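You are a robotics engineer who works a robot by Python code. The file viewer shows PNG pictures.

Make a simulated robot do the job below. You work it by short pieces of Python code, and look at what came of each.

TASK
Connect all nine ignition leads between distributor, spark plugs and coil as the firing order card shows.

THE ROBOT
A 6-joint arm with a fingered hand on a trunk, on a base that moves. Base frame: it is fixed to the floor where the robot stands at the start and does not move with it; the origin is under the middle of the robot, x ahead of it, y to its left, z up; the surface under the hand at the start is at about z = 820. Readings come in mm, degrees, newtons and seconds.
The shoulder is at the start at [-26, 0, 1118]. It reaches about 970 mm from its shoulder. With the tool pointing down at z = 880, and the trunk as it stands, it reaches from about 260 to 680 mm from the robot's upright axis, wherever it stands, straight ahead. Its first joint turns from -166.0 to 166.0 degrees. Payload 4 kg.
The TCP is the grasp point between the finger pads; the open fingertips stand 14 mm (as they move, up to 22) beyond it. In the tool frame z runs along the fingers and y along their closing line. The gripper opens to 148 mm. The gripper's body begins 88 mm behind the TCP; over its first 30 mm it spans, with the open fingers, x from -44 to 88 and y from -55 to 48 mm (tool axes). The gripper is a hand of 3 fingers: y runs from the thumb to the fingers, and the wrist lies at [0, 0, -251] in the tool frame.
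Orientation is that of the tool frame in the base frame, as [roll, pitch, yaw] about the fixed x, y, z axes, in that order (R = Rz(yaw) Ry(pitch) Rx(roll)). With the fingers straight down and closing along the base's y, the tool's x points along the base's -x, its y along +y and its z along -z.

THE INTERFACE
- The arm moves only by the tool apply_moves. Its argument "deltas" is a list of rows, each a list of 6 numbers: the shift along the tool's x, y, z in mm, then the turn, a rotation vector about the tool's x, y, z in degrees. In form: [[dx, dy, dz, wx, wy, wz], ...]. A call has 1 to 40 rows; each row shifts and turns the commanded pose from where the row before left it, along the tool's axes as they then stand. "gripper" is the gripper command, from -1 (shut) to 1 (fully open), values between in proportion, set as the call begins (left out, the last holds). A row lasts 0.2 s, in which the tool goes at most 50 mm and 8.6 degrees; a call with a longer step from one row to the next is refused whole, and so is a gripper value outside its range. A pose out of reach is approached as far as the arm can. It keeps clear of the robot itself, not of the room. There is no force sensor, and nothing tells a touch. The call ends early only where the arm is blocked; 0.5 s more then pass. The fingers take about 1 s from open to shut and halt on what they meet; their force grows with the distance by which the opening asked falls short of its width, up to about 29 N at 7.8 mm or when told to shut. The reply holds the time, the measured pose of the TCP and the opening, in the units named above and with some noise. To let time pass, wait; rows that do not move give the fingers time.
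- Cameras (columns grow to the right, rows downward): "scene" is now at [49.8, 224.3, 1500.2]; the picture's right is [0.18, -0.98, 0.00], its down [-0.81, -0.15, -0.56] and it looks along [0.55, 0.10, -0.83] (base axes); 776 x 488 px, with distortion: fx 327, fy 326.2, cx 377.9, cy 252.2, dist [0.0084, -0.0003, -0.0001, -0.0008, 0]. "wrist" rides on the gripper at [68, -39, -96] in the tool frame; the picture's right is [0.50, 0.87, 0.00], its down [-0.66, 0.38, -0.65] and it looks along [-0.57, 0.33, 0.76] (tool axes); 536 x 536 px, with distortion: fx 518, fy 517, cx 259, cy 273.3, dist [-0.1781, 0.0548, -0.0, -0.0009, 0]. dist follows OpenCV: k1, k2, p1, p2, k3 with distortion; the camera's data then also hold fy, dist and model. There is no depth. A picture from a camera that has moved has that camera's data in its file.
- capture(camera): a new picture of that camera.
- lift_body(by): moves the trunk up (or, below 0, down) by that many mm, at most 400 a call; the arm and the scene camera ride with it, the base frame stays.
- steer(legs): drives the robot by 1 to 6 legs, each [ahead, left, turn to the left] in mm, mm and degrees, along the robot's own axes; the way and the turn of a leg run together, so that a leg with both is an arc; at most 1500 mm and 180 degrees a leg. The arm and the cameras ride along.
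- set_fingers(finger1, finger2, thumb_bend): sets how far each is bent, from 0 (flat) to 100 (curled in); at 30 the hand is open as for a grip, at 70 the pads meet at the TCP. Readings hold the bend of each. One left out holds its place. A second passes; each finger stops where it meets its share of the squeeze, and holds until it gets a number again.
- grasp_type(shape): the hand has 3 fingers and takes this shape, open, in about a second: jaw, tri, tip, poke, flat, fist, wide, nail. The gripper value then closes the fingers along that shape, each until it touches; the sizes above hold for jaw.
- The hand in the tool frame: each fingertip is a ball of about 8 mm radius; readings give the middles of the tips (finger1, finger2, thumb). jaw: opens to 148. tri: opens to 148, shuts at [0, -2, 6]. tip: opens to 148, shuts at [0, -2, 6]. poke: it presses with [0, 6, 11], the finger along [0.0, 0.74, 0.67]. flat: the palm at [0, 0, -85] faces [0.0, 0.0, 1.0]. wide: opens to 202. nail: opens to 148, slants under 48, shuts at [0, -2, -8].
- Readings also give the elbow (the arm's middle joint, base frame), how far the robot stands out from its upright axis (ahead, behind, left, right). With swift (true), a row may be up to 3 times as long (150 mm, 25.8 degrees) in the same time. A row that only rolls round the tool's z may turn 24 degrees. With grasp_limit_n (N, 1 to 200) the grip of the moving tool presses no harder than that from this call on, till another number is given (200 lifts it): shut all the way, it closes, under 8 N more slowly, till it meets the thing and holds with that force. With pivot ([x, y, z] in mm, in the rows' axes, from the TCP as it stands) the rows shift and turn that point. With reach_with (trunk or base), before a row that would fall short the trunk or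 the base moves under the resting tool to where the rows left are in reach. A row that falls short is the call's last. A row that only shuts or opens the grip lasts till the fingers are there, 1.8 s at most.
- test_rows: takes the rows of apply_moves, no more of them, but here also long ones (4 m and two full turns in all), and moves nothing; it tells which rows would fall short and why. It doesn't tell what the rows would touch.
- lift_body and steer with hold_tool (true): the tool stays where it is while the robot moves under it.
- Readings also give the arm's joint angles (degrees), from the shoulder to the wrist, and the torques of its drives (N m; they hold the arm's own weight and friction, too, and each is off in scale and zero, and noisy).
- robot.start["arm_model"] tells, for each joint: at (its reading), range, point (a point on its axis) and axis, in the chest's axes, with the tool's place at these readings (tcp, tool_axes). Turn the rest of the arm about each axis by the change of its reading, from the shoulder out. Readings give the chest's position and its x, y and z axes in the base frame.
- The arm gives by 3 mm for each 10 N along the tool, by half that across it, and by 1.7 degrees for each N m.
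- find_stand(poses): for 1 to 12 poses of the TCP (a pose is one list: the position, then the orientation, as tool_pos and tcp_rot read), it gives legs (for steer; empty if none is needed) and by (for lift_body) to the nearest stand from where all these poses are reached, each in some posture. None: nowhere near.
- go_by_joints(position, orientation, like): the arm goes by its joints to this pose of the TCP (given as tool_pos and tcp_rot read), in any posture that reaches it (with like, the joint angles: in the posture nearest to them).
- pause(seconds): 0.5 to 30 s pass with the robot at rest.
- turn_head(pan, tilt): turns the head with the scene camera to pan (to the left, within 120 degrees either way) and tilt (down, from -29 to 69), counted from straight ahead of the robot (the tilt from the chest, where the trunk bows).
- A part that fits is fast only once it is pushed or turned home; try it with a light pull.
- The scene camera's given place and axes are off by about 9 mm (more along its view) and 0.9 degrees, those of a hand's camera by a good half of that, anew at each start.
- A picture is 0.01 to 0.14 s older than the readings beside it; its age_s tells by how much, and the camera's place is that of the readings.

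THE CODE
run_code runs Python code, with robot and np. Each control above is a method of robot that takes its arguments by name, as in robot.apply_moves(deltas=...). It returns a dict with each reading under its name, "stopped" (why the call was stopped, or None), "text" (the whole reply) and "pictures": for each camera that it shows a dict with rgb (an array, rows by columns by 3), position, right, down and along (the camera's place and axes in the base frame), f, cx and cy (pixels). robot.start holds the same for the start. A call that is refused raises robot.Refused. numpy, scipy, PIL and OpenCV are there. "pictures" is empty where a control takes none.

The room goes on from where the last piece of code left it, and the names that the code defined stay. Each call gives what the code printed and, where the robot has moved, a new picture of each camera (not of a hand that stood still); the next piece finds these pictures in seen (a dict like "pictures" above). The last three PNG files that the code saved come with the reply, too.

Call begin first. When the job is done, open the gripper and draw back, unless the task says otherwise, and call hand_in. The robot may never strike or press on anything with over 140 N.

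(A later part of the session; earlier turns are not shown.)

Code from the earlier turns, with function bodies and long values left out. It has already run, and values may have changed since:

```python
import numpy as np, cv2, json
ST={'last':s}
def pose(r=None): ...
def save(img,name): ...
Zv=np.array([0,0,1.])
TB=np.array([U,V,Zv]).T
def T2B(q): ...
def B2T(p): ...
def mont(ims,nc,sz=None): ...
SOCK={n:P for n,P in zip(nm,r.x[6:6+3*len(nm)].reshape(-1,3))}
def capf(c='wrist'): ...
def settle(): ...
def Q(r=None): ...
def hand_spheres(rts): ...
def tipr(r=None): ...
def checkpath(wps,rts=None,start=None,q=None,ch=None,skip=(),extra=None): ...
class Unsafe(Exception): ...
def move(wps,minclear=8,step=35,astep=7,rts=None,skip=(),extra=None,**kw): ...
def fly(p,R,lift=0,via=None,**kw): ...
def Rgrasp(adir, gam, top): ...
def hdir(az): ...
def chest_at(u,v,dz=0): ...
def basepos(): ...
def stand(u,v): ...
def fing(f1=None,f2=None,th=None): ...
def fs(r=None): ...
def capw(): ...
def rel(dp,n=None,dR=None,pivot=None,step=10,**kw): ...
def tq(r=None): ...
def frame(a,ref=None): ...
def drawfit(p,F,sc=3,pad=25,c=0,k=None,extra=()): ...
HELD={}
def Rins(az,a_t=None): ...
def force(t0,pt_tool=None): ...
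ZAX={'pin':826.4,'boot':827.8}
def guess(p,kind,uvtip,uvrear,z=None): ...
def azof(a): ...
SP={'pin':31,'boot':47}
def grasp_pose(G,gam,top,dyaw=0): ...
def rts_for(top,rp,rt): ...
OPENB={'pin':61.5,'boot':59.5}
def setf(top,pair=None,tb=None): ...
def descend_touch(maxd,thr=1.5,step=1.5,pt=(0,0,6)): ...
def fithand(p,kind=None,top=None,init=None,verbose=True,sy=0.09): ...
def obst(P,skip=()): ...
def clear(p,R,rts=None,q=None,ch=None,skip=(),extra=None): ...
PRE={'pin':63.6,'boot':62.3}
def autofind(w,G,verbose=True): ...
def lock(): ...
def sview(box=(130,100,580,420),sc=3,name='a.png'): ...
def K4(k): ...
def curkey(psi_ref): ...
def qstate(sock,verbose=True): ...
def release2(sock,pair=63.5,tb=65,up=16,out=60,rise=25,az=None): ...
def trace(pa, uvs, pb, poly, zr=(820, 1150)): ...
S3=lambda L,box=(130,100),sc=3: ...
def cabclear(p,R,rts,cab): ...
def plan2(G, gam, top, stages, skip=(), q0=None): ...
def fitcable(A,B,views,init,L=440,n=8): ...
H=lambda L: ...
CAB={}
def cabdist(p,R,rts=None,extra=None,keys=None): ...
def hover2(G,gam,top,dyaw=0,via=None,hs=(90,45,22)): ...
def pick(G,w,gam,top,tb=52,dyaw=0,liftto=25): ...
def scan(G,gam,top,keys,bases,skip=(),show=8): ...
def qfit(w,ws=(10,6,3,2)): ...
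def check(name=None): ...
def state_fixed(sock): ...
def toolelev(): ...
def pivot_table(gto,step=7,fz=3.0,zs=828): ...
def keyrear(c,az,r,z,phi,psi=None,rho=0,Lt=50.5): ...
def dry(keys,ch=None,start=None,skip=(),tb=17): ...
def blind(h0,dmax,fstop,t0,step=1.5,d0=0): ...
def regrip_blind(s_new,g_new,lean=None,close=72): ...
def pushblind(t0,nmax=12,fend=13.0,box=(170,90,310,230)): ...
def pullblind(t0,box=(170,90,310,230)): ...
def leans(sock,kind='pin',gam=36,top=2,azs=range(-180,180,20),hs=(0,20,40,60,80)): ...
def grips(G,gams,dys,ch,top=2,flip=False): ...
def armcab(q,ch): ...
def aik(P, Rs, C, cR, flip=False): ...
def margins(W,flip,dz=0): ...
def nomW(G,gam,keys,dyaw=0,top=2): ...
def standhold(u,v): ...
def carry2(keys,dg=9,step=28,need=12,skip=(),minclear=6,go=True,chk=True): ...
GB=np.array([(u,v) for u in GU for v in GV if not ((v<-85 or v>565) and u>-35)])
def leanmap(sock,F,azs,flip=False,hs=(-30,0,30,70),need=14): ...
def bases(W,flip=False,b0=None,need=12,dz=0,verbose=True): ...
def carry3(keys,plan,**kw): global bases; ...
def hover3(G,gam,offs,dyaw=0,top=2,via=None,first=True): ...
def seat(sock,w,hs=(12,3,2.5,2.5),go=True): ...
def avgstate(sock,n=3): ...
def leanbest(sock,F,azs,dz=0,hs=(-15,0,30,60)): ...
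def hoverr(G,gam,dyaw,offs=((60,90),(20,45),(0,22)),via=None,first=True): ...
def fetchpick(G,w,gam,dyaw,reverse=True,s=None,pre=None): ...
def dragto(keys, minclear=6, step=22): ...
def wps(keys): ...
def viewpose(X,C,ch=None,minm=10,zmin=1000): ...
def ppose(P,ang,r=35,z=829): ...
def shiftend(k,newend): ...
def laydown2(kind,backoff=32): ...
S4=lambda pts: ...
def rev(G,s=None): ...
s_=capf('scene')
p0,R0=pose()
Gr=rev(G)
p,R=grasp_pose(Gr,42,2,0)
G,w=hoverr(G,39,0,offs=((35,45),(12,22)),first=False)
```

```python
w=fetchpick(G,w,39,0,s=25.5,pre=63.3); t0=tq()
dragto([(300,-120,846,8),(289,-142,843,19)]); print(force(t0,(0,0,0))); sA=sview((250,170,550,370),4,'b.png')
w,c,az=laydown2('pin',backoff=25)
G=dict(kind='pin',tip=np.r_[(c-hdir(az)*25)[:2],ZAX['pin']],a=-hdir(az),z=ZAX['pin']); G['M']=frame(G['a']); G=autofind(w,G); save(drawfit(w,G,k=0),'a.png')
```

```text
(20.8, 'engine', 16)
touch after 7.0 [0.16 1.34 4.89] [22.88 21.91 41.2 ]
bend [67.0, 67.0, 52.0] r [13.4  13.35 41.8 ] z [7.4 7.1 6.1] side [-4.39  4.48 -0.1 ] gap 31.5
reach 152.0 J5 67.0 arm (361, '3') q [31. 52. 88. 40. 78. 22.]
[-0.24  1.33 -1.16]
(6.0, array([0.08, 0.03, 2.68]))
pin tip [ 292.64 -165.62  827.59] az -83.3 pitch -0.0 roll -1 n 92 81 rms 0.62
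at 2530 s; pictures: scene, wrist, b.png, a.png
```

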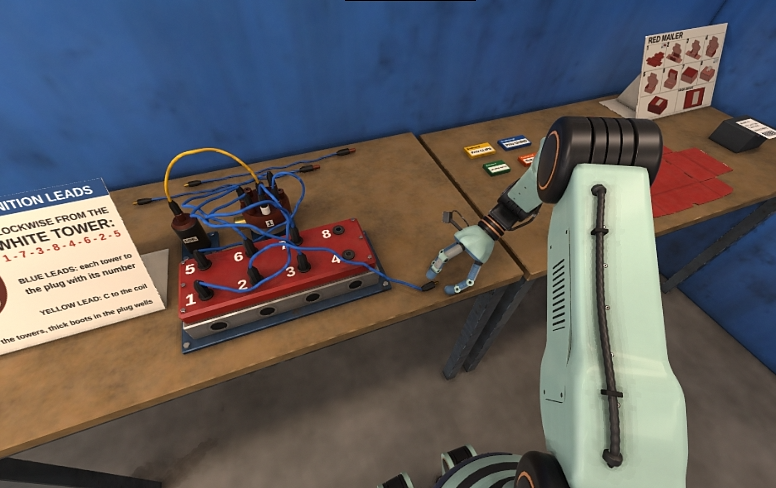

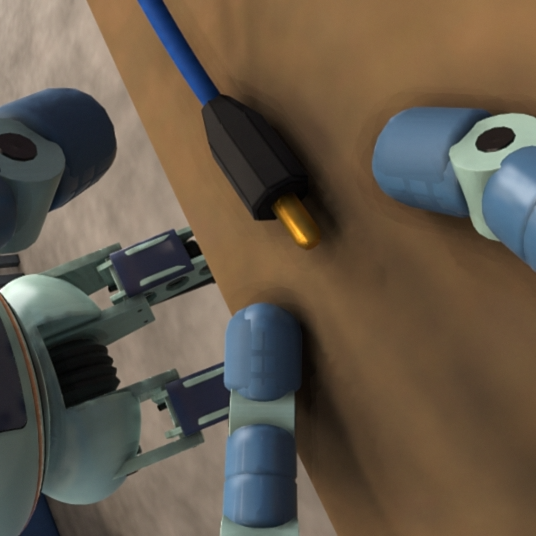

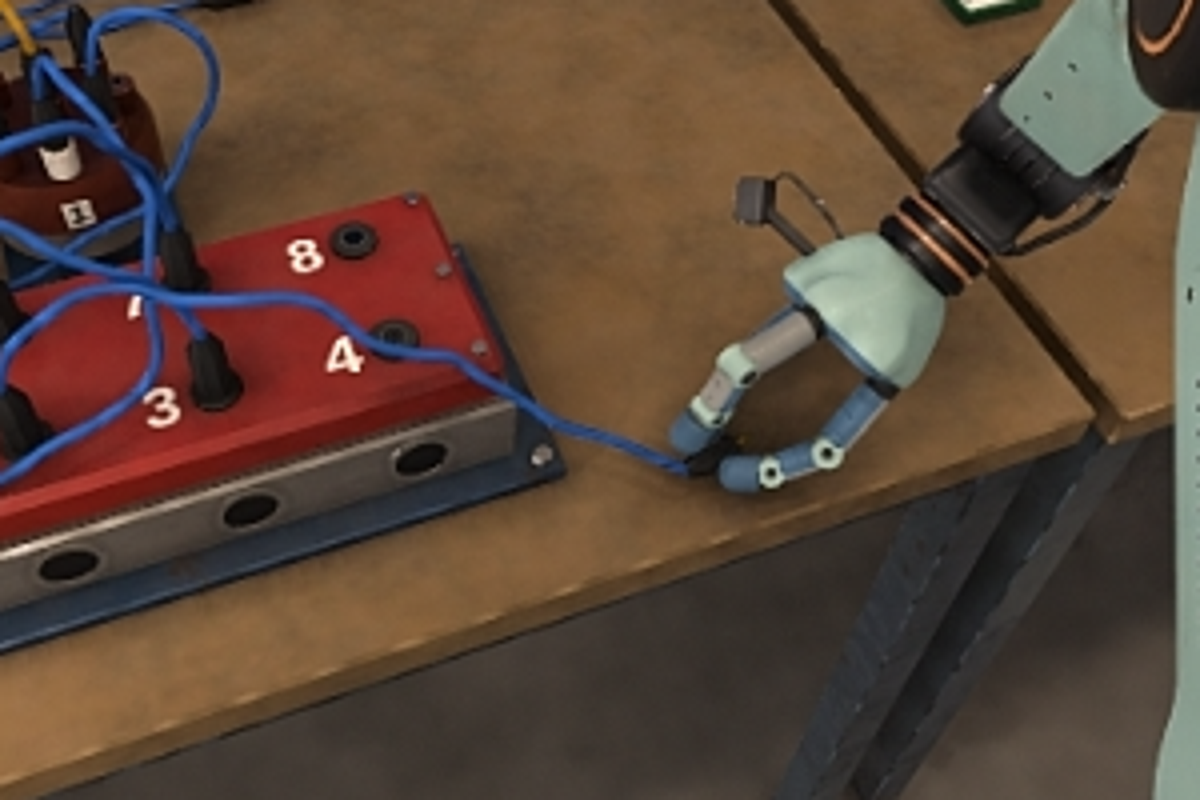

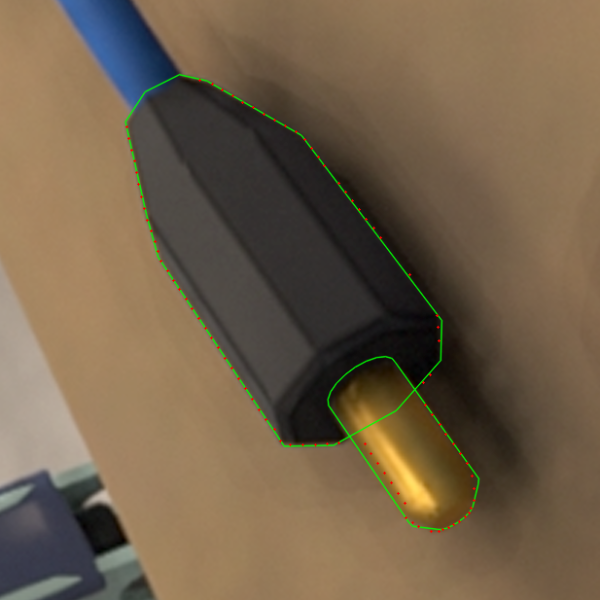

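```python
rel(T2B([0,-30,120])); o=viewpose((320,0,900),(330,-270,1130),zmin=950); fly(o[0][1],o[0][2],step=30); fing(35,35,35); settle(); wA=capw(); sA=sview((220,170,520,370),4)
```

```text
at 2537 s; pictures: scene, wrist, a.png
```

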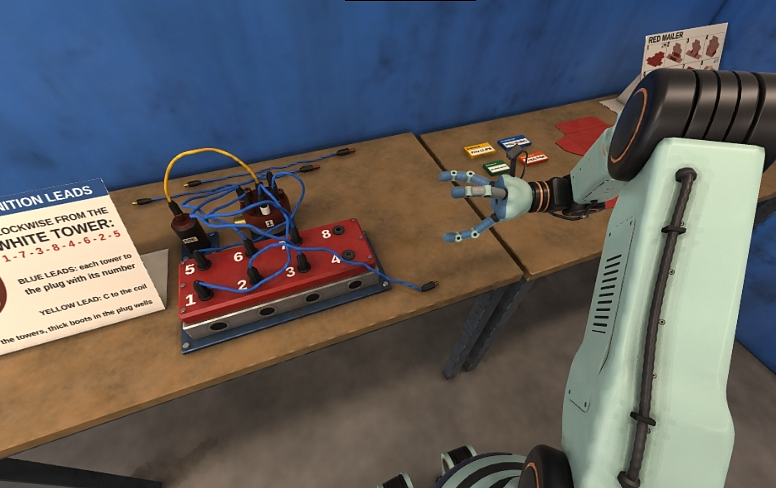

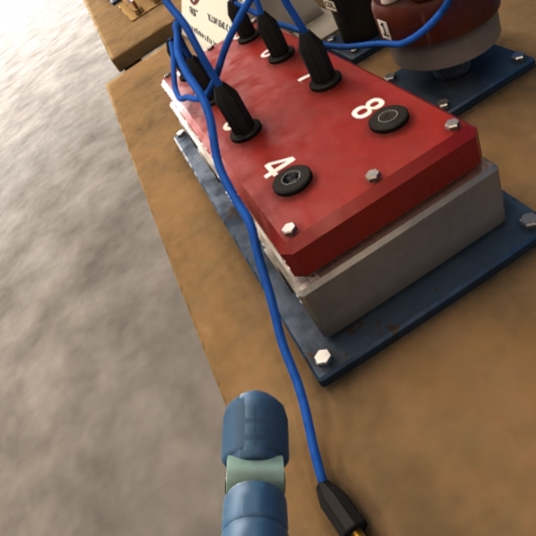

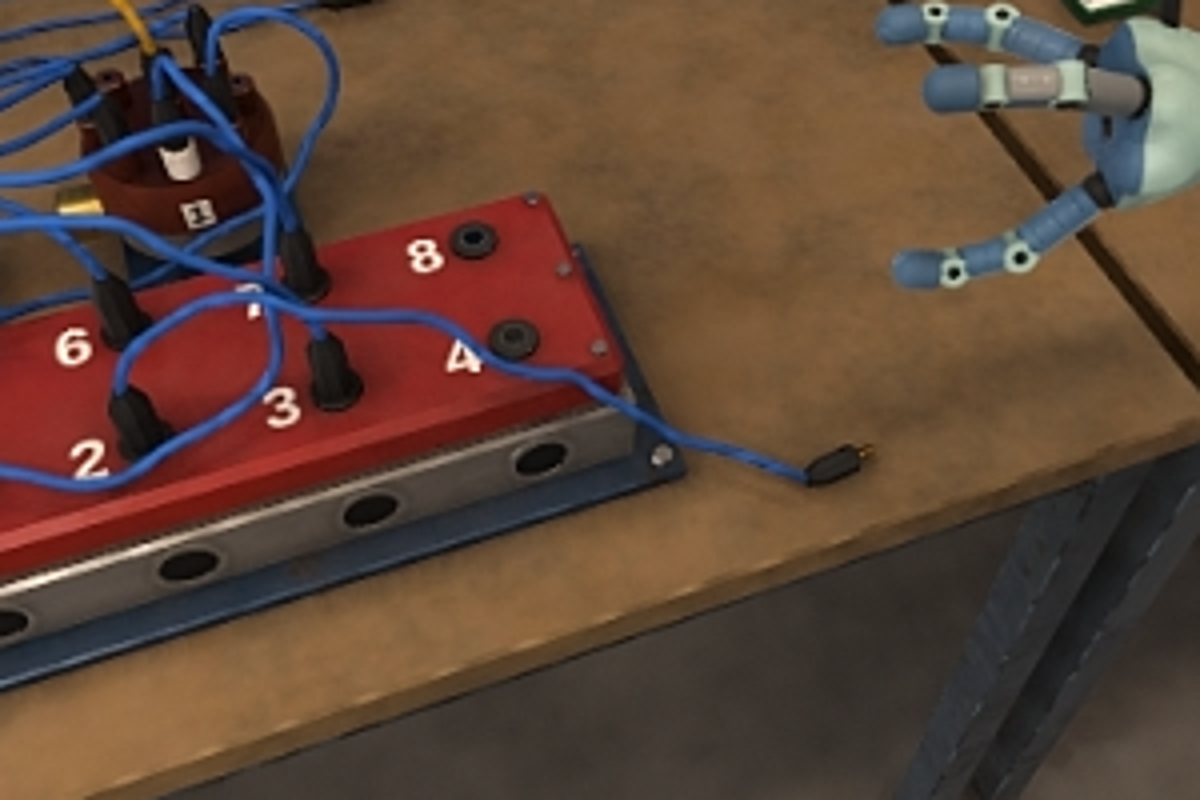

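```python
S4=lambda pts:[(220+x/4,170+y/4) for x,y in pts]
rear=B2T(G['tip']-G['a']*50.5)
CAB[2]=fitcable((377,231,968),rear,[(wA,[(315,460),(305,410),(283,345),(268,290),(252,230),(225,182),(213,140),(205,100),(185,70),(177,45)]),(sA,S4([(122,365),(150,335),(200,308),(255,297),(310,314),(370,316),(430,318),(470,345),(510,368),(575,377),(620,405),(675,440),(740,455),(790,474)]))],[(365,200,1020),(340,110,1010),(310,0,920)])
for b in ((-200,-100),(-160,0)):
    print(b); grips(G,(36,40),(0,8,14),chest_at(*b))
```

```text
px rms 1.1 len 443
[(377, 231, 968), (378, 211, 1000), (373, 177, 1015), (365, 140, 1009), (359, 105, 993), (354, 72, 975), (340, 44, 950), (335, 13, 925), (326, -15, 899), (311, -43, 872), (301, -77, 850), (288, -111, 830)]
(-200, -100)
0 36 [-19.  50.  97. -65.  65. -27.] (14.2, 'engine', 29) {2: (-9, 15)} arm (24, '2')
0 40 [-18.  48.  98. -63.  61. -29.] (15.8, 'engine', 29) {2: (-4, 29)} arm (27, '2')
8 36 [-19.  48. 103. -73.  61. -24.] (10.3, 'plate', 12) {2: (-9, 14)} arm (49, '2')
8 40 [-18.  46. 104. -71.  57. -27.] (13.0, 'plate', 12) {2: (-7, 14)} arm (50, '2')
14 36 [-19.  47. 107. -80.  58. -22.] (7.9, 'plate', 12) {2: (-9, 13)} arm (68, '2')
14 40 [-18.  45. 108. -78.  54. -24.] (10.8, 'plate', 12) {2: (-12, 13)} arm (68, '2')
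(-160, 0)
0 36 [ -9.  46. 110. -77.  57. -19.] (14.2, 'engine', 29) {2: (-9, 15)} arm (24, '2')
0 40 [ -7.  44. 111. -76.  53. -22.] (15.8, 'engine', 29) {2: (-4, 29)} arm (27, '2')
8 36 [ -8.  44. 116. -88.  55. -15.] (10.3, 'plate', 12) {2: (-9, 14)} arm (49, '2')
8 40 [ -7.  42. 116. -87.  50. -18.] (13.0, 'plate', 12) {2: (-7, 14)} arm (50, '2')
14 36 [ -8.  43. 120. -96.  54. -11.] (7.9, 'plate', 12) {2: (-9, 13)} arm (68, '2')
14 40 [ -7.  41. 120. -95.  49. -14.] (10.8, 'plate', 12) {2: (-12, 13)} arm (68, '2')
at 2537 s; pictures: none, as the robot has not moved
```

```python
setf(2,55,52); stand(-190,-80)
G,w=hover3(G,38,[(-10,130),(0,60),(0,28),(0,12)],dyaw=-1,via=[T2B([270,-230,1060])])
```

```text
base (array([-188.73,  -85.48]), 0.0) None
  cab {}
Traceback (most recent call last):
  File "code293", line 2, in <module>
    G,w=hover3(G,38,[(-10,130),(0,60),(0,28),(0,12)],dyaw=-1,via=[T2B([270,-230,1060])])
        ~~~~~~^^^^^^^^^^^^^^^^^^^^^^^^^^^^^^^^^^^^^^^^^^^^^^^^^^^^^^^^^^^^^^^^^^^^^^^^^^
  File "code216", line 6, in hover3
    if i==0 and first: fly(t,R,via=via,step=30)
                       ~~~^^^^^^^^^^^^^^^^^^^^^
  File "code21", line 29, in fly
    def fly(p,R,lift=0,via=None,**kw): return move(jpath(p,R,lift,via=via),**kw)
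                                              ~~~~^^^^^^^^^^^^^^^^^^^^^^^^^^^^^^
  File "code19", line 68, in move
    if not c['ok'] or c['clear'][0]<minclear: raise Unsafe(str(c))
                                              ^^^^^^^^^^^^^^^^^^^^
Unsafe: {'ok': False, 'qm': -9.9, 'clear': (73.4, 'engine', 12), 'q': array([-15.59,  32.31, 103.55, -60.34,  66.88, -39.07]), 'dq': np.float64(4.2)}
at 2541 s; pictures: scene, wrist
```

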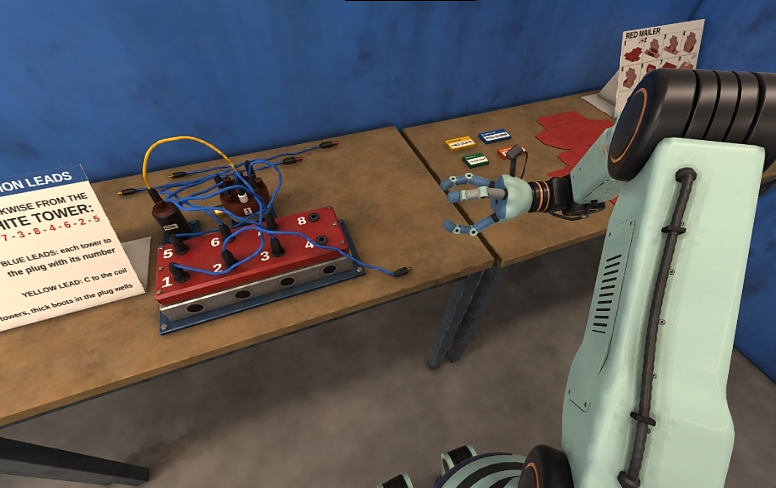

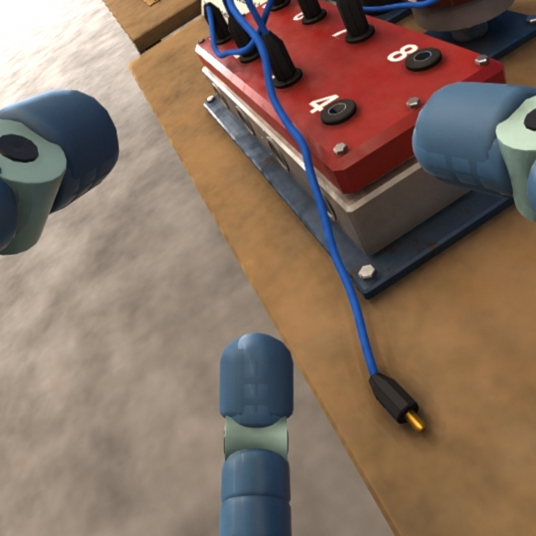

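```python
Rv=Rgrasp((hdir(180),-Zv),88,2); fly(T2B([280,-220,1020]),Rv,step=30)
G,w=hover3(G,38,[(-10,130),(0,60),(0,28),(0,12)],dyaw=-1)
```

```text
cab {}
pin tip [ 291.92 -168.45  826.02] az -83.0 pitch -1.3 roll -1 n 25 25 rms 0.12
Traceback (most recent call last):
  File "code294", line 2, in <module>
    G,w=hover3(G,38,[(-10,130),(0,60),(0,28),(0,12)],dyaw=-1)
        ~~~~~~^^^^^^^^^^^^^^^^^^^^^^^^^^^^^^^^^^^^^^^^^^^^^^^
  File "code216", line 9, in hover3
    assert G['inl']>0.7*G['n'] and G['n']>25
           ^^^^^^^^^^^^^^^^^^^^^^^^^^^^^^^^^
AssertionError
at 2551 s; pictures: scene, wrist, a.png
```

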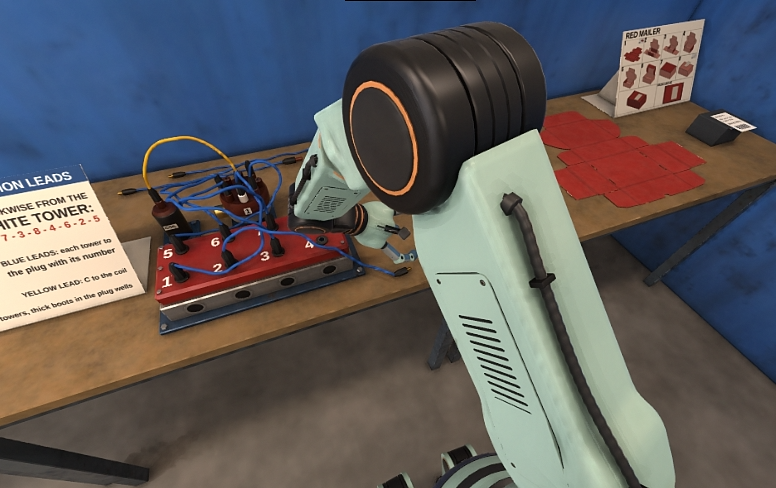

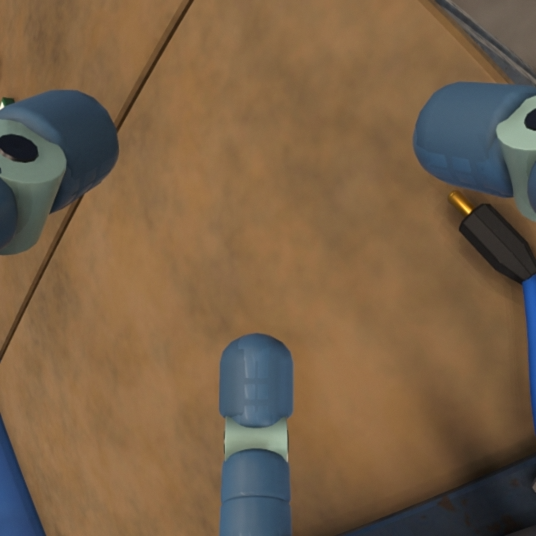

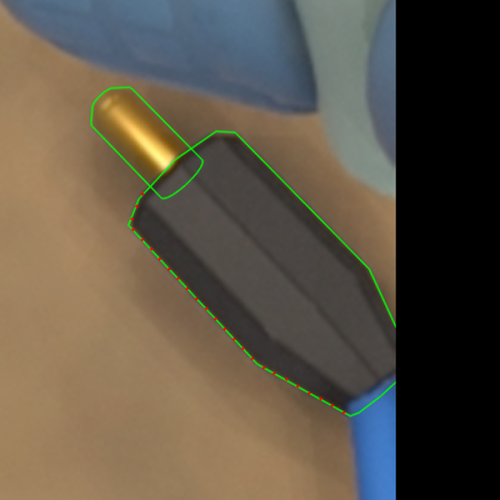

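```python
G,w=hover3(G,38,[(0,60),(0,28),(0,12)],dyaw=-1,first=False)
```

```text
cab {}
pin tip [ 291.51 -167.47  826.01] az -82.9 pitch -1.6 roll -0 n 96 90 rms 0.39
  cab {2: (14, 28)}
pin tip [ 292.   -167.09  826.24] az -83.1 pitch -0.3 roll 2 n 82 78 rms 0.35
  cab {2: (2, 29)}
pin tip [ 292.13 -167.72  827.64] az -82.8 pitch -0.3 roll 3 n 98 91 rms 0.41
at 2558 s; pictures: scene, wrist, a.png
```

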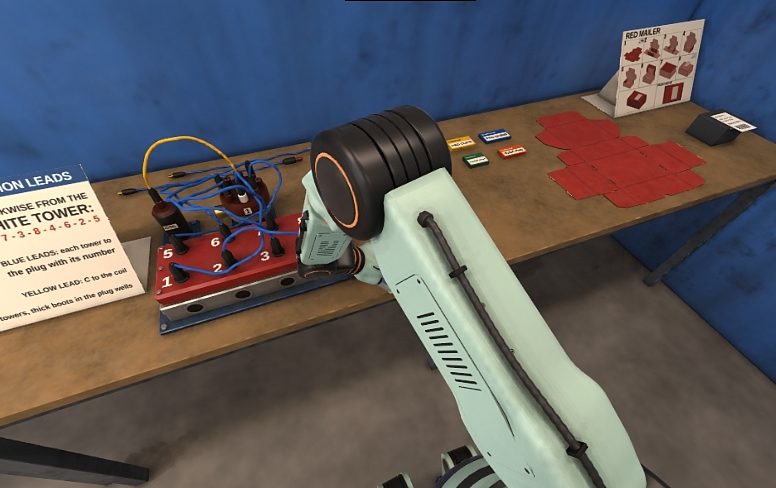

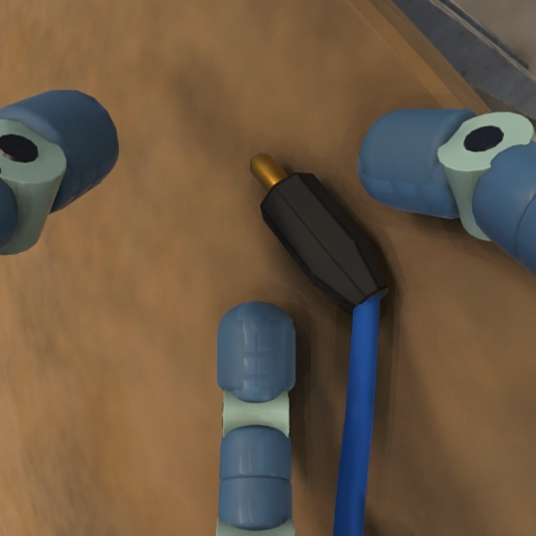

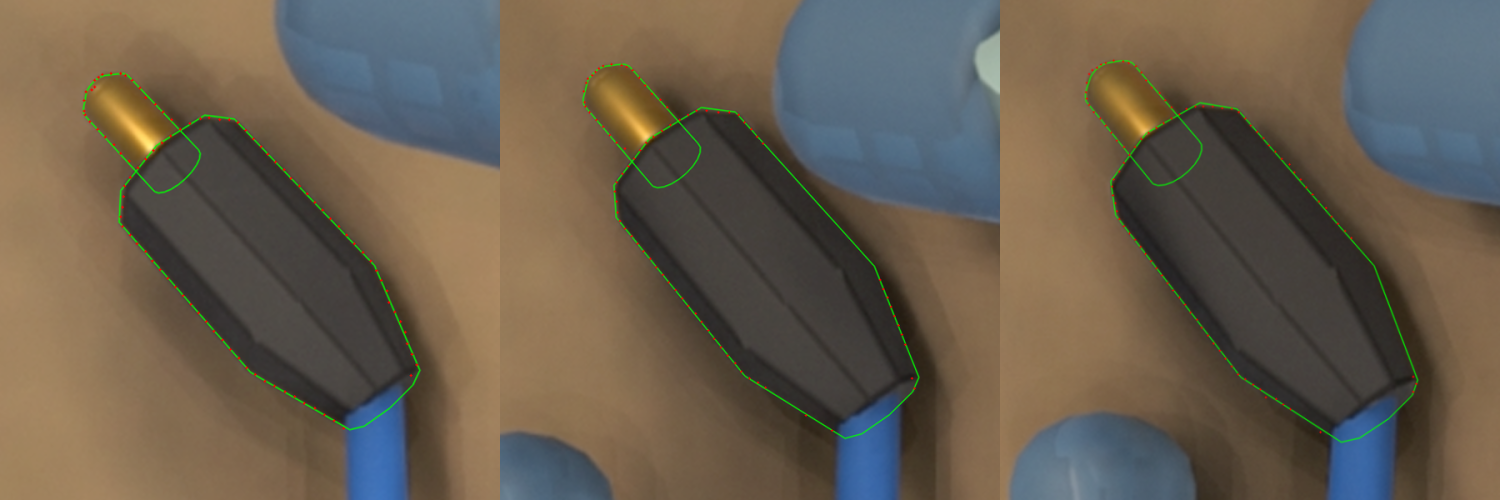

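```python
w=pick(G,w,37,2,dyaw=0); lock(); F,im=check('b.png'); CAB.pop(2); print(curkey(-83))
```

```text
(17.0, 'plate', 13)
pre [20.67 20.59] touch after 5.0 [ 0.03 -0.36  4.04] [21.66 20.59]
in hand: tip [ 25.3  -10.65  28.76] gam 33.4 yaw 26.5 s 32.6 off [0.68 0.57] n 81 71 rms 0.54
bend [60.0, 78.0, 52.0] r [22.69 -6.47 40.7 ] z [10.7 -3.   6.1] side [4.1  2.61 0.3 ] gap 44.3
thumb 70.5
anchored: tip moved [ 4.52 -1.45  2.87] gam 28.2 8 4 rms 1.20
  gam 1.4 yaw 31.8 s 48.5 off 0.0 1 1 side [ -5.4 -11.3  -0.4] r [ 9.8 17.   7.5]
(array([ 262.24, -173.44,  855.51]), -114.99677024883788, 7.706668017904226, -39.87384693841665)
at 2576 s; pictures: scene, wrist, b.png
```

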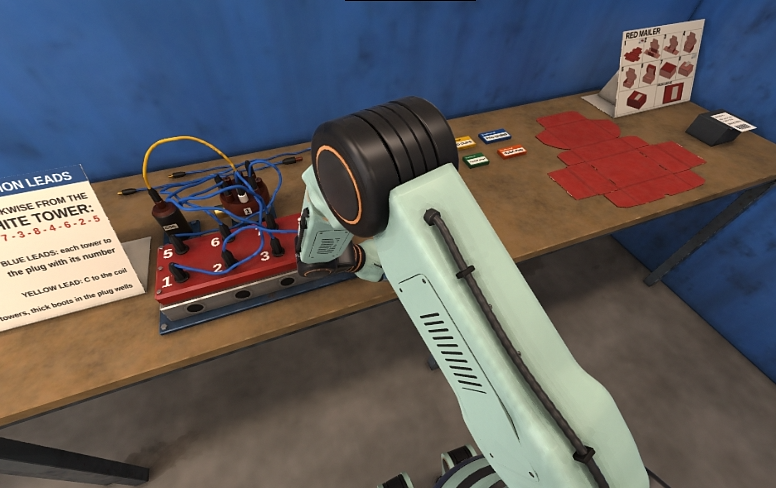

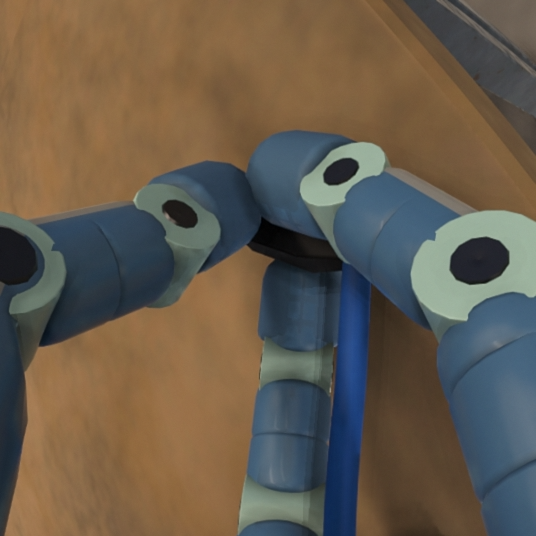

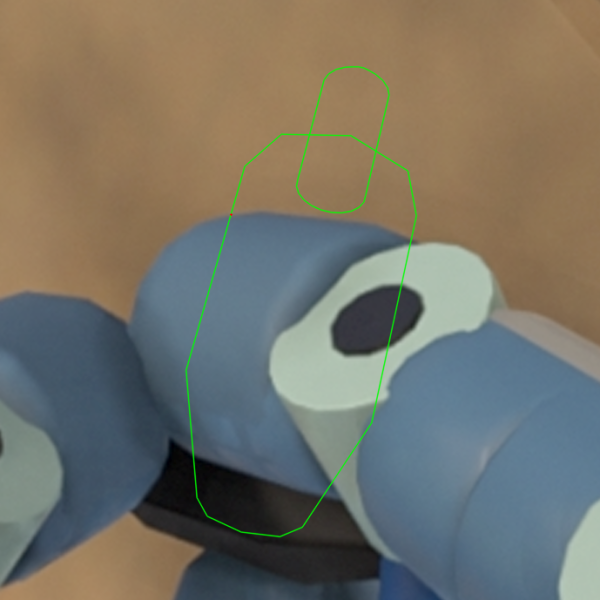

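```python
fs(); p,R=pose(); t=np.array(ST['last']['fingertips'])@R.T+p; print([B2T(x) for x in t])
rel([0,0,-8],step=6); settle(); print(descend_touch(26,thr=1.3,step=1.5)[:2]); ims=[capw()['rgb']]
rel([0,0,2]); fing(None,None,58); settle(); fing(65,65,None); rel([0,0,3],n=2); fing(62,62,52); rel([0,0,3],n=2); fing(59,59,None); rel([0,0,16],step=6); settle(); w=capw(); ims.append(w['rgb']); save(mont(ims,2,(536,536)),'a.png'); fs()
```

```text
bend [68.0, 64.0, 69.0] r [ 9.8  17.03  7.5 ] z [9.2 9.7 5.5] side [ -5.43 -11.3   -0.4 ] gap 0.0
[array([ 277.59, -146.03,  859.34]), array([ 296.48, -133.05,  844.69]), array([ 289.28, -146.29,  867.75])]
(10.5, array([0.48, 0.37, 2.24]))
bend [59.0, 59.0, 52.0] r [28.72 28.64 41.  ] z [6.8 6.4 5.9] side [-0.65  0.6   0.2 ] gap 45.2
at 2593 s; pictures: scene, wrist, a.png
```

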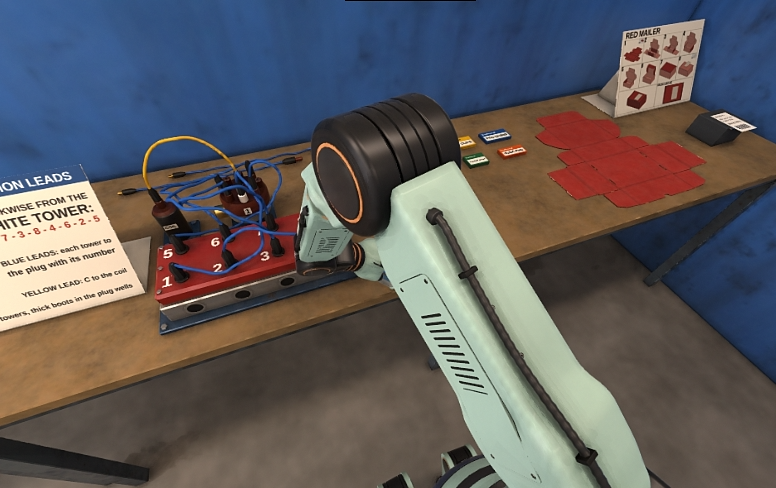

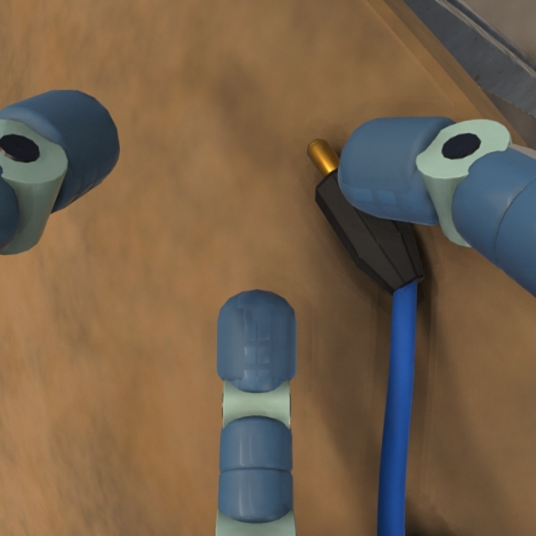

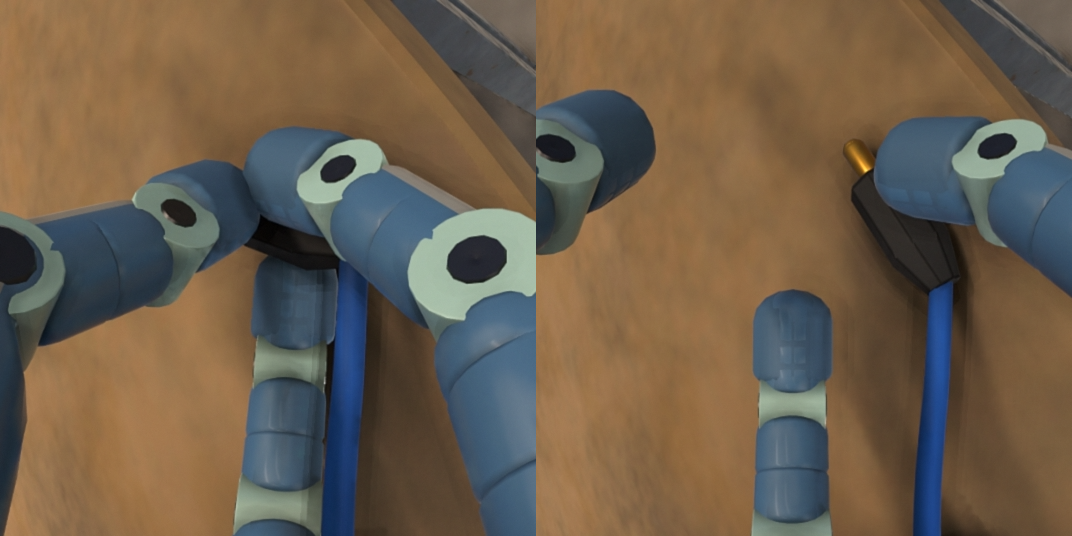

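```python
G=autofind(w,dict(G,a=hdir(-92),tip=G['tip']+T2B([-7,0,0]))); rear=G['tip']-G['a']*50.5; print(B2T(rear))
CAB[2]=fitcable((377,231,968),B2T(rear),[(wA,[(283,345),(268,290),(252,230),(225,182),(213,140),(205,100),(185,70),(177,45)]),(sA,S4([(122,365),(150,335),(200,308),(255,297),(310,314),(370,316),(430,318),(470,345),(510,368),(575,377),(620,405)])),(w,[(404,320),(401,380),(396,440),(392,500),(392,530)])],[(365,200,1020),(340,110,1010),(310,0,920)])
def fingcab(p,R,key,rts):
    S=hand_spheres(rts); P=S[:,:3]@R.T+p; d=(np.linalg.norm(P[:,None]-CAB[key][None],axis=2).min(1)-S[:,3]-3.4); return [round(d[2:8].min()),round(d[10:16].min()),round(d[24:].min())]
for du in (0,-18):
  C0=CAB[2].copy(); shiftend(2,rear+T2B([du,0,0])); Gt=dict(G,tip=G['tip']+T2B([du,0,0]))
  for gam in (37,41,44):
    for az in (-85,-92,-98,-104):
        p,R=grasp_pose(Gt,gam,2,az-azof(G['a'])); print(du,gam,az,fingcab(p,R,2,rts_for(2,14,41)),clear(p,R,rts_for(2,22,41),skip=('table',)))
  CAB[2]=C0
```

```text
pin tip [ 284.58 -169.41  827.38] az -89.5 pitch -0.5 roll 3 n 71 70 rms 0.24
[ 284.18 -118.91  827.87]
px rms 1.2 len 446
[(377, 231, 968), (378, 210, 1000), (373, 176, 1015), (365, 140, 1009), (359, 105, 992), (353, 71, 974), (340, 43, 949), (335, 12, 924), (325, -18, 899), (311, -48, 874), (300, -81, 851), (286, -114, 830)]
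0 37 -85 [14, -9, -8] (17.9, 'engine', 29)
0 37 -92 [12, -4, -11] (6.9, 'engine', 36)
0 37 -98 [10, 5, -18] (-2.9, 'engine', 36)
0 37 -104 [8, 15, -33] (-11.4, 'engine', 36)
0 41 -85 [14, -3, -3] (20.1, 'engine', 29)
0 41 -92 [12, 2, -9] (9.3, 'engine', 36)
0 41 -98 [11, 9, -14] (0.6, 'engine', 36)
0 41 -104 [9, 16, -17] (-6.5, 'engine', 36)
0 44 -85 [15, 1, 2] (22.1, 'engine', 36)
0 44 -92 [13, 6, -6] (12.1, 'engine', 36)
0 44 -98 [11, 12, -9] (4.4, 'engine', 36)
0 44 -104 [9, 16, -10] (-1.6, 'engine', 36)
-18 37 -85 [14, -10, -2] (22.0, 'plate', 12)
-18 37 -92 [12, -7, -10] (23.1, 'plate', 13)
-18 37 -98 [10, 1, -12] (14.3, 'engine', 36)
-18 37 -104 [8, 10, -23] (4.9, 'engine', 36)
-18 41 -85 [14, -5, 1] (24.3, 'plate', 12)
-18 41 -92 [12, 0, -3] (26.2, 'engine', 36)
-18 41 -98 [11, 5, -12] (17.1, 'engine', 36)
-18 41 -104 [9, 13, -11] (8.8, 'engine', 36)
-18 44 -85 [15, -1, 5] (26.3, 'plate', 12)
-18 44 -92 [13, 5, 0] (28.4, 'engine', 36)
-18 44 -98 [11, 9, -7] (20.1, 'engine', 36)
-18 44 -104 [9, 15, -6] (12.7, 'engine', 36)
at 2593 s; pictures: none, as the robot has not moved
```

```python
def pick2(G,w,gam,dyaw=0,steps=None,liftto=25):
    kind=G['kind']; top=2; p,R=grasp_pose(G,gam,top,dyaw); setf(top,OPENB[kind],None)
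    dR=R@w['cR'].T; d=p-w['cp']; c=checkpath([(pose()[0]+d,R)],skip=('table',)); print(c['clear']); assert c['clear'][0]>-1,c
    h0=6.5; rel(d+Zv*max(h0,-d[2]-6),dR=dR); rel(Zv*(h0-max(h0,-d[2]-6)),step=5); settle()
    fing(PRE[kind],PRE[kind],None); rel([0,0,-1]); settle()
    dd,Fo,t0=descend_touch(14,thr=1.7,step=1.0); print('touch after',dd,Fo,tipr())
    if dd is None: raise Unsafe('no touch')
    rel([0,0,float(min(1,(Fo[2]-1)/2.2))]); settle(); HELD.clear(); HELD.update(kind=kind,top=top,s=SP[kind]+1,g=gam-2); ims=[capw()['rgb']]
    for b in steps or ((66,68,70) if kind=='pin' else (65,67,69)):
        fing(b,b,None); settle(); fs(); ims.append(capw()['rgb']); r=tipr(); save(mont(ims,len(ims),(400,400)),'a.png')
        if abs(r[0]-r[1])>7: print('UNEVEN'); return None
    rel([0,0,6],n=3); rel([0,0,liftto-6],step=8); settle(); b=72 if kind=='pin' else 70.5; fing(b,b,None); settle(); fs()
    w=capw(); HELD['F']=fithand(w); return w
G,w=hover3(G,41,[(0,14)],dyaw=-5,first=False); w=pick2(G,w,41,dyaw=-5)
```

```text
cab {2: (-3, 28)}
pin tip [ 284.14 -169.33  826.61] az -89.3 pitch -1.1 roll 1 n 94 90 rms 0.33
(7.1, 'engine', 36)
touch after 5.0 [ 0.04 -0.35  1.75] [20.61 20.31 41.  ]
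bend [65.0, 65.0, 52.0] r [18.81 18.87 41.  ] z [4.3 4.3 5.9] side [ 3.57 -3.08  0.2 ] gap 40.1
bend [67.0, 66.0, 52.0] r [12.31 16.41 41.  ] z [7.8 4.3 5.9] side [-9.07 -5.42  0.2 ] gap 26.5
bend [64.0, 65.0, 52.0] r [15.83 15.87 41.  ] z [10.1  8.9  5.9] side [ 0.21 -1.69  0.2 ] gap 36.0
bend [65.0, 66.0, 52.0] r [15.38 13.77 41.  ] z [7.7 8.4 5.9] side [-2.76  1.95  0.2 ] gap 33.3
in hand: tip [  1.5  -17.54  33.68] gam 43.9 yaw 0.6 s 34.3 off [0.22 1.33] n 94 86 rms 0.40
at 2615 s; pictures: scene, wrist, a.png
```

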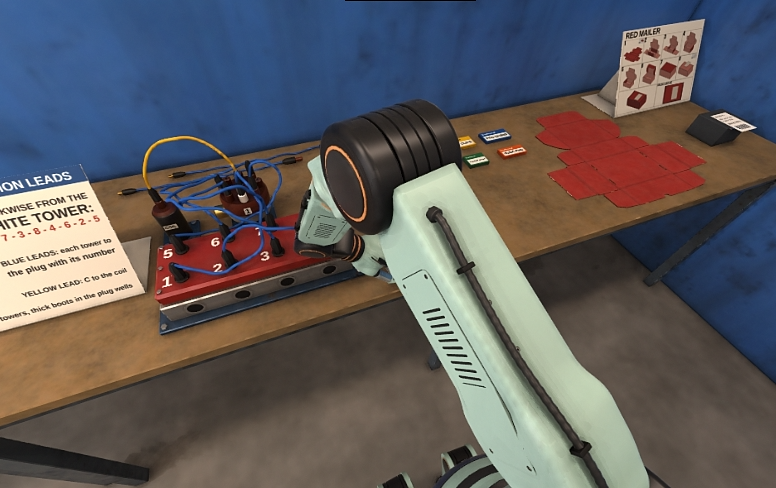

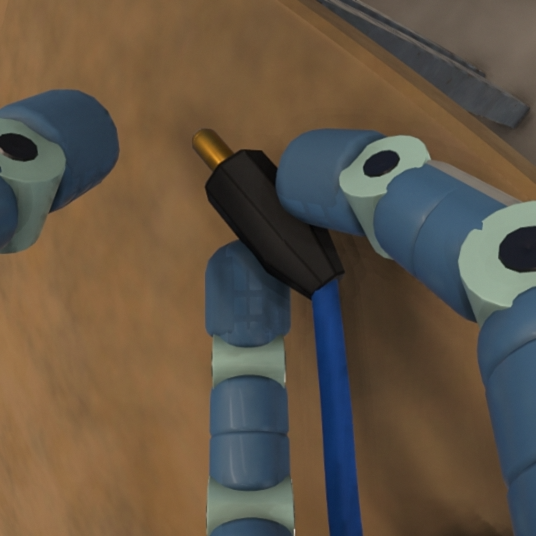

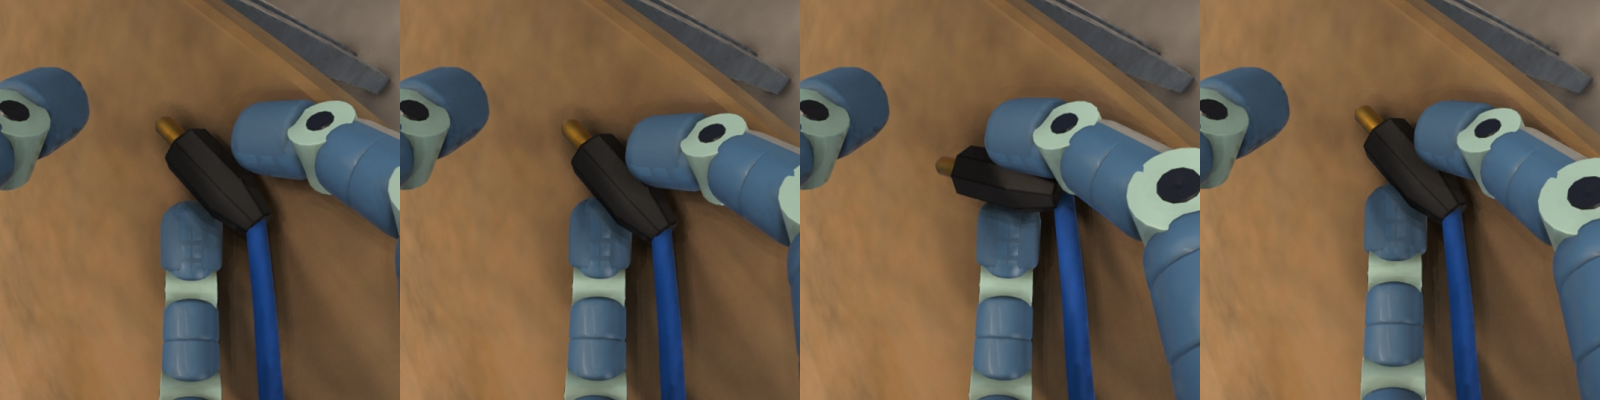

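```python
lock(); F,im=check('b.png'); CAB.pop(2,None); F=HELD['F']
for az in range(-100,-78,4):
    R=Rins(az,F['a']); p=SOCK['t2']-Zv*10-R@F['tip']; S=hand_spheres(tipr()); Pw=S[:,:3]@R.T+p; o=obst(Pw@TB,()); print(az,{k:round(float((o[k]-S[:,3]).min()),1) for k in ('in_t5','in_t6','dist','t2')},cabdist(p,R)[5])
kp=[((300,-170,930),-88,15),((400,-130,1050),-85,55),((520,-40,1100),-72,85),((595,60,1080),-75,90),((610,115,1030),-85,90),((606,136,990),-89,90),((606,136,940),-89,90)]
o=carry2(kp,go=False); dry(kp[:-1],ch=chest_at(*o[-1][2]))
```

```text
thumb 67.3
anchored: tip moved [ 0.22  0.41 -0.  ] gam 43.7 64 58 rms 0.46
  gam 43.8 yaw 1.0 s 34.2 off 1.8 57 64 side [-2.8  1.9 -0.3] r [15.4 13.8 13.7]
-100 {'in_t5': 1.2, 'in_t6': 6.7, 'dist': 21.4, 't2': 5.8} (-2, 3)
-96 {'in_t5': 2.3, 'in_t6': 5.3, 'dist': 21.4, 't2': 5.8} (-3, 3)
-92 {'in_t5': 3.5, 'in_t6': 3.9, 'dist': 21.4, 't2': 5.8} (-3, 3)
-88 {'in_t5': 4.8, 'in_t6': 2.6, 'dist': 21.4, 't2': 5.8} (-4, 3)
-84 {'in_t5': 6.1, 'in_t6': 1.4, 'dist': 21.4, 't2': 5.8} (-5, 3)
-80 {'in_t5': 7.4, 'in_t6': 0.2, 'dist': 21.4, 't2': 5.8} (-5, 3)
wp 0-7 base [-200.  -80.] margin 49 tool from [ 284. -136.  864.] q [-14.  47.  93. -55.  66. -33.] -> [ -6.  29.  95. -34.  55. -67.]
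wp 6-38 base [  0. -80.] margin 18 tool from [ 313. -135.  968.] q [ -9.   7. 135. -43.  43. -50.] -> [  -3.   46.   68.   48.   67. -113.]
[ 300 -170  930] (-88, 15) True 9.7 (14.8, 'engine', 28) 37.4 [-12.  10. 137. -51.  44. -38.] {}
[ 400 -130 1050] (-85, 55) True 11.0 (61.1, 'head', -1) 6.1 [  11.    5.  107.   11.   63. -113.] {}
[ 520  -40 1100] (-72, 85) True 18.5 (86.4, 'head', -1) 3.6 [  12.   32.   65.   35.   96. -124.] {}
[ 595   60 1080] (-75, 90) True 17.8 (121.0, 'in_t5', 43) 2.5 [   4.   46.   43.   42.   97. -110.] {}
[ 610  115 1030] (-85, 90) True 20.2 (52.1, 'in_t6', 43) 2.3 [  -1.   43.   57.   44.   80. -107.] {}
[606 136 990] (-89, 90) True 37.1 (21.5, 'in_t5', 43) 1.6 [  -3.   42.   66.   47.   70. -109.] {5: (5, 0)}
at 2616 s; pictures: scene, wrist, b.png
```

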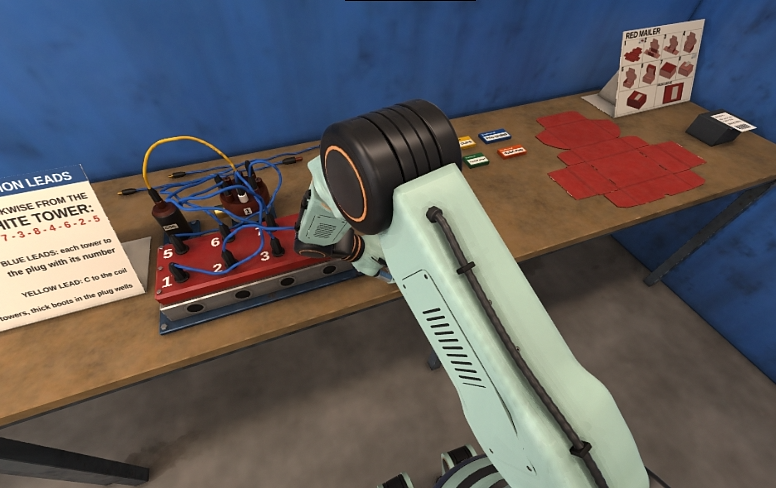

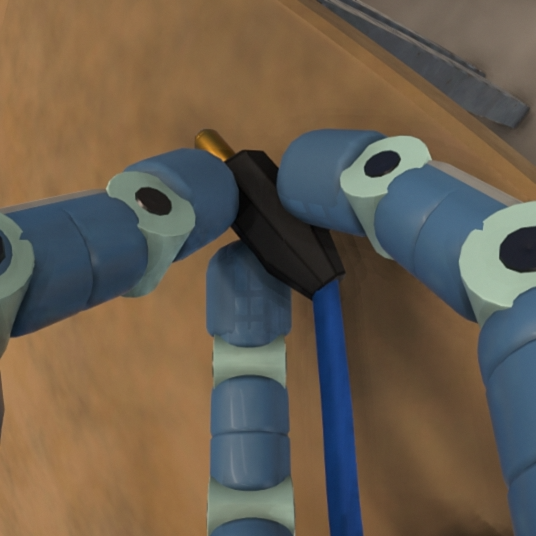

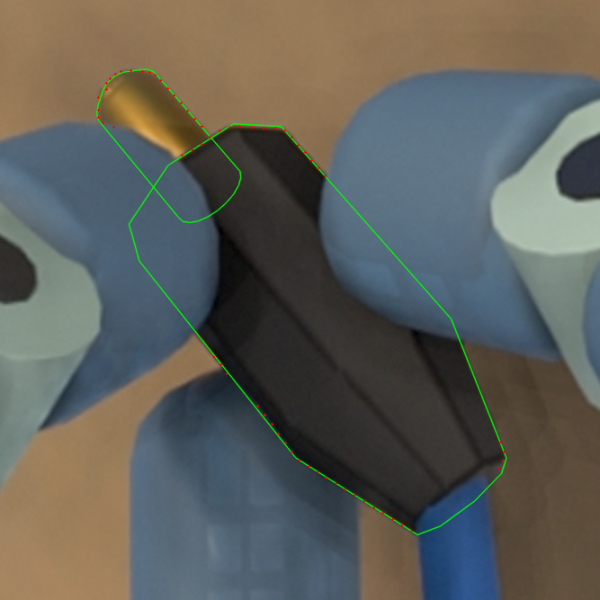

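```python
kp=[((300,-170,930),-88,15),((400,-130,1050),-85,55),((520,-40,1100),-75,85),((595,60,1075),-80,90),((610,115,1030),-88,90),((606,136,990),-91,90),((606,136,940),-91,90)]
W,ends=wps(kp); m,q=margins(W,False); print(ends)
for b in ((-200,-80),(-80,-40),(0,0),(80,0),(80,40)):
    j=int(np.argmin(np.linalg.norm(GB-b,axis=1))); print(b,m[j].round(0).astype(int)[::2])
ok=carry3(kp[:4],[(0,ends[0]+1,tuple(basepos()[0])),(ends[0],ends[1]+1,(-80.,-40.)),(ends[1],99,(70.,0.))],dg=8); s_=sview((180,80,530,360),3.4)
```

```text
[5, 13, 21, 27, 31, 34, 37]
(-200, -80) [  49   54   50   49   53   49   39   27  -12  -59 -107 -141 -158 -177 -180 -169 -156 -141 -138]
(-80, -40) [ 40  36  34  38  41  48  51  42  33  23  11 -12 -26 -42 -43 -29 -14   2   6]
(0, 0) [17 12 12 18 29 43 53 45 37 28 19 15 16 17 22 29 36 42 44]
(80, 0) [-3 -8 -9 -3 10 23 38 41 38 33 25 22 24 26 30 37 43 48 46]
(80, 40) [-4 -8 -8 -1 12 27 41 36 34 30 22 18 20 22 27 34 40 45 44]
   base [-79. -39.] tool moved [ 0.  -0.3  0.6] None
  gam 43.8 yaw 0.9 s 34.2 off 1.8 57 64 side [-2.8  1.9 -0.3] r [15.4 13.8 13.7]
   base [68.  5.] tool moved [ 1.1  0.  -0.7] None
  gam 45.7 yaw 1.0 s 34.3 off 2.0 48 52 side [-2.8  1.9 -0.3] r [15.4 13.8 13.7]
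  gam 48.3 yaw 0.3 s 34.2 off 1.9 38 42 side [-2.8  1.9 -0.3] r [15.4 13.8 13.7]
  gam 46.8 yaw -0.6 s 34.3 off 2.2 47 52 side [-2.8  1.9 -0.3] r [15.4 13.8 13.7]
at 2631 s; pictures: scene, wrist, b.png, a.png
```

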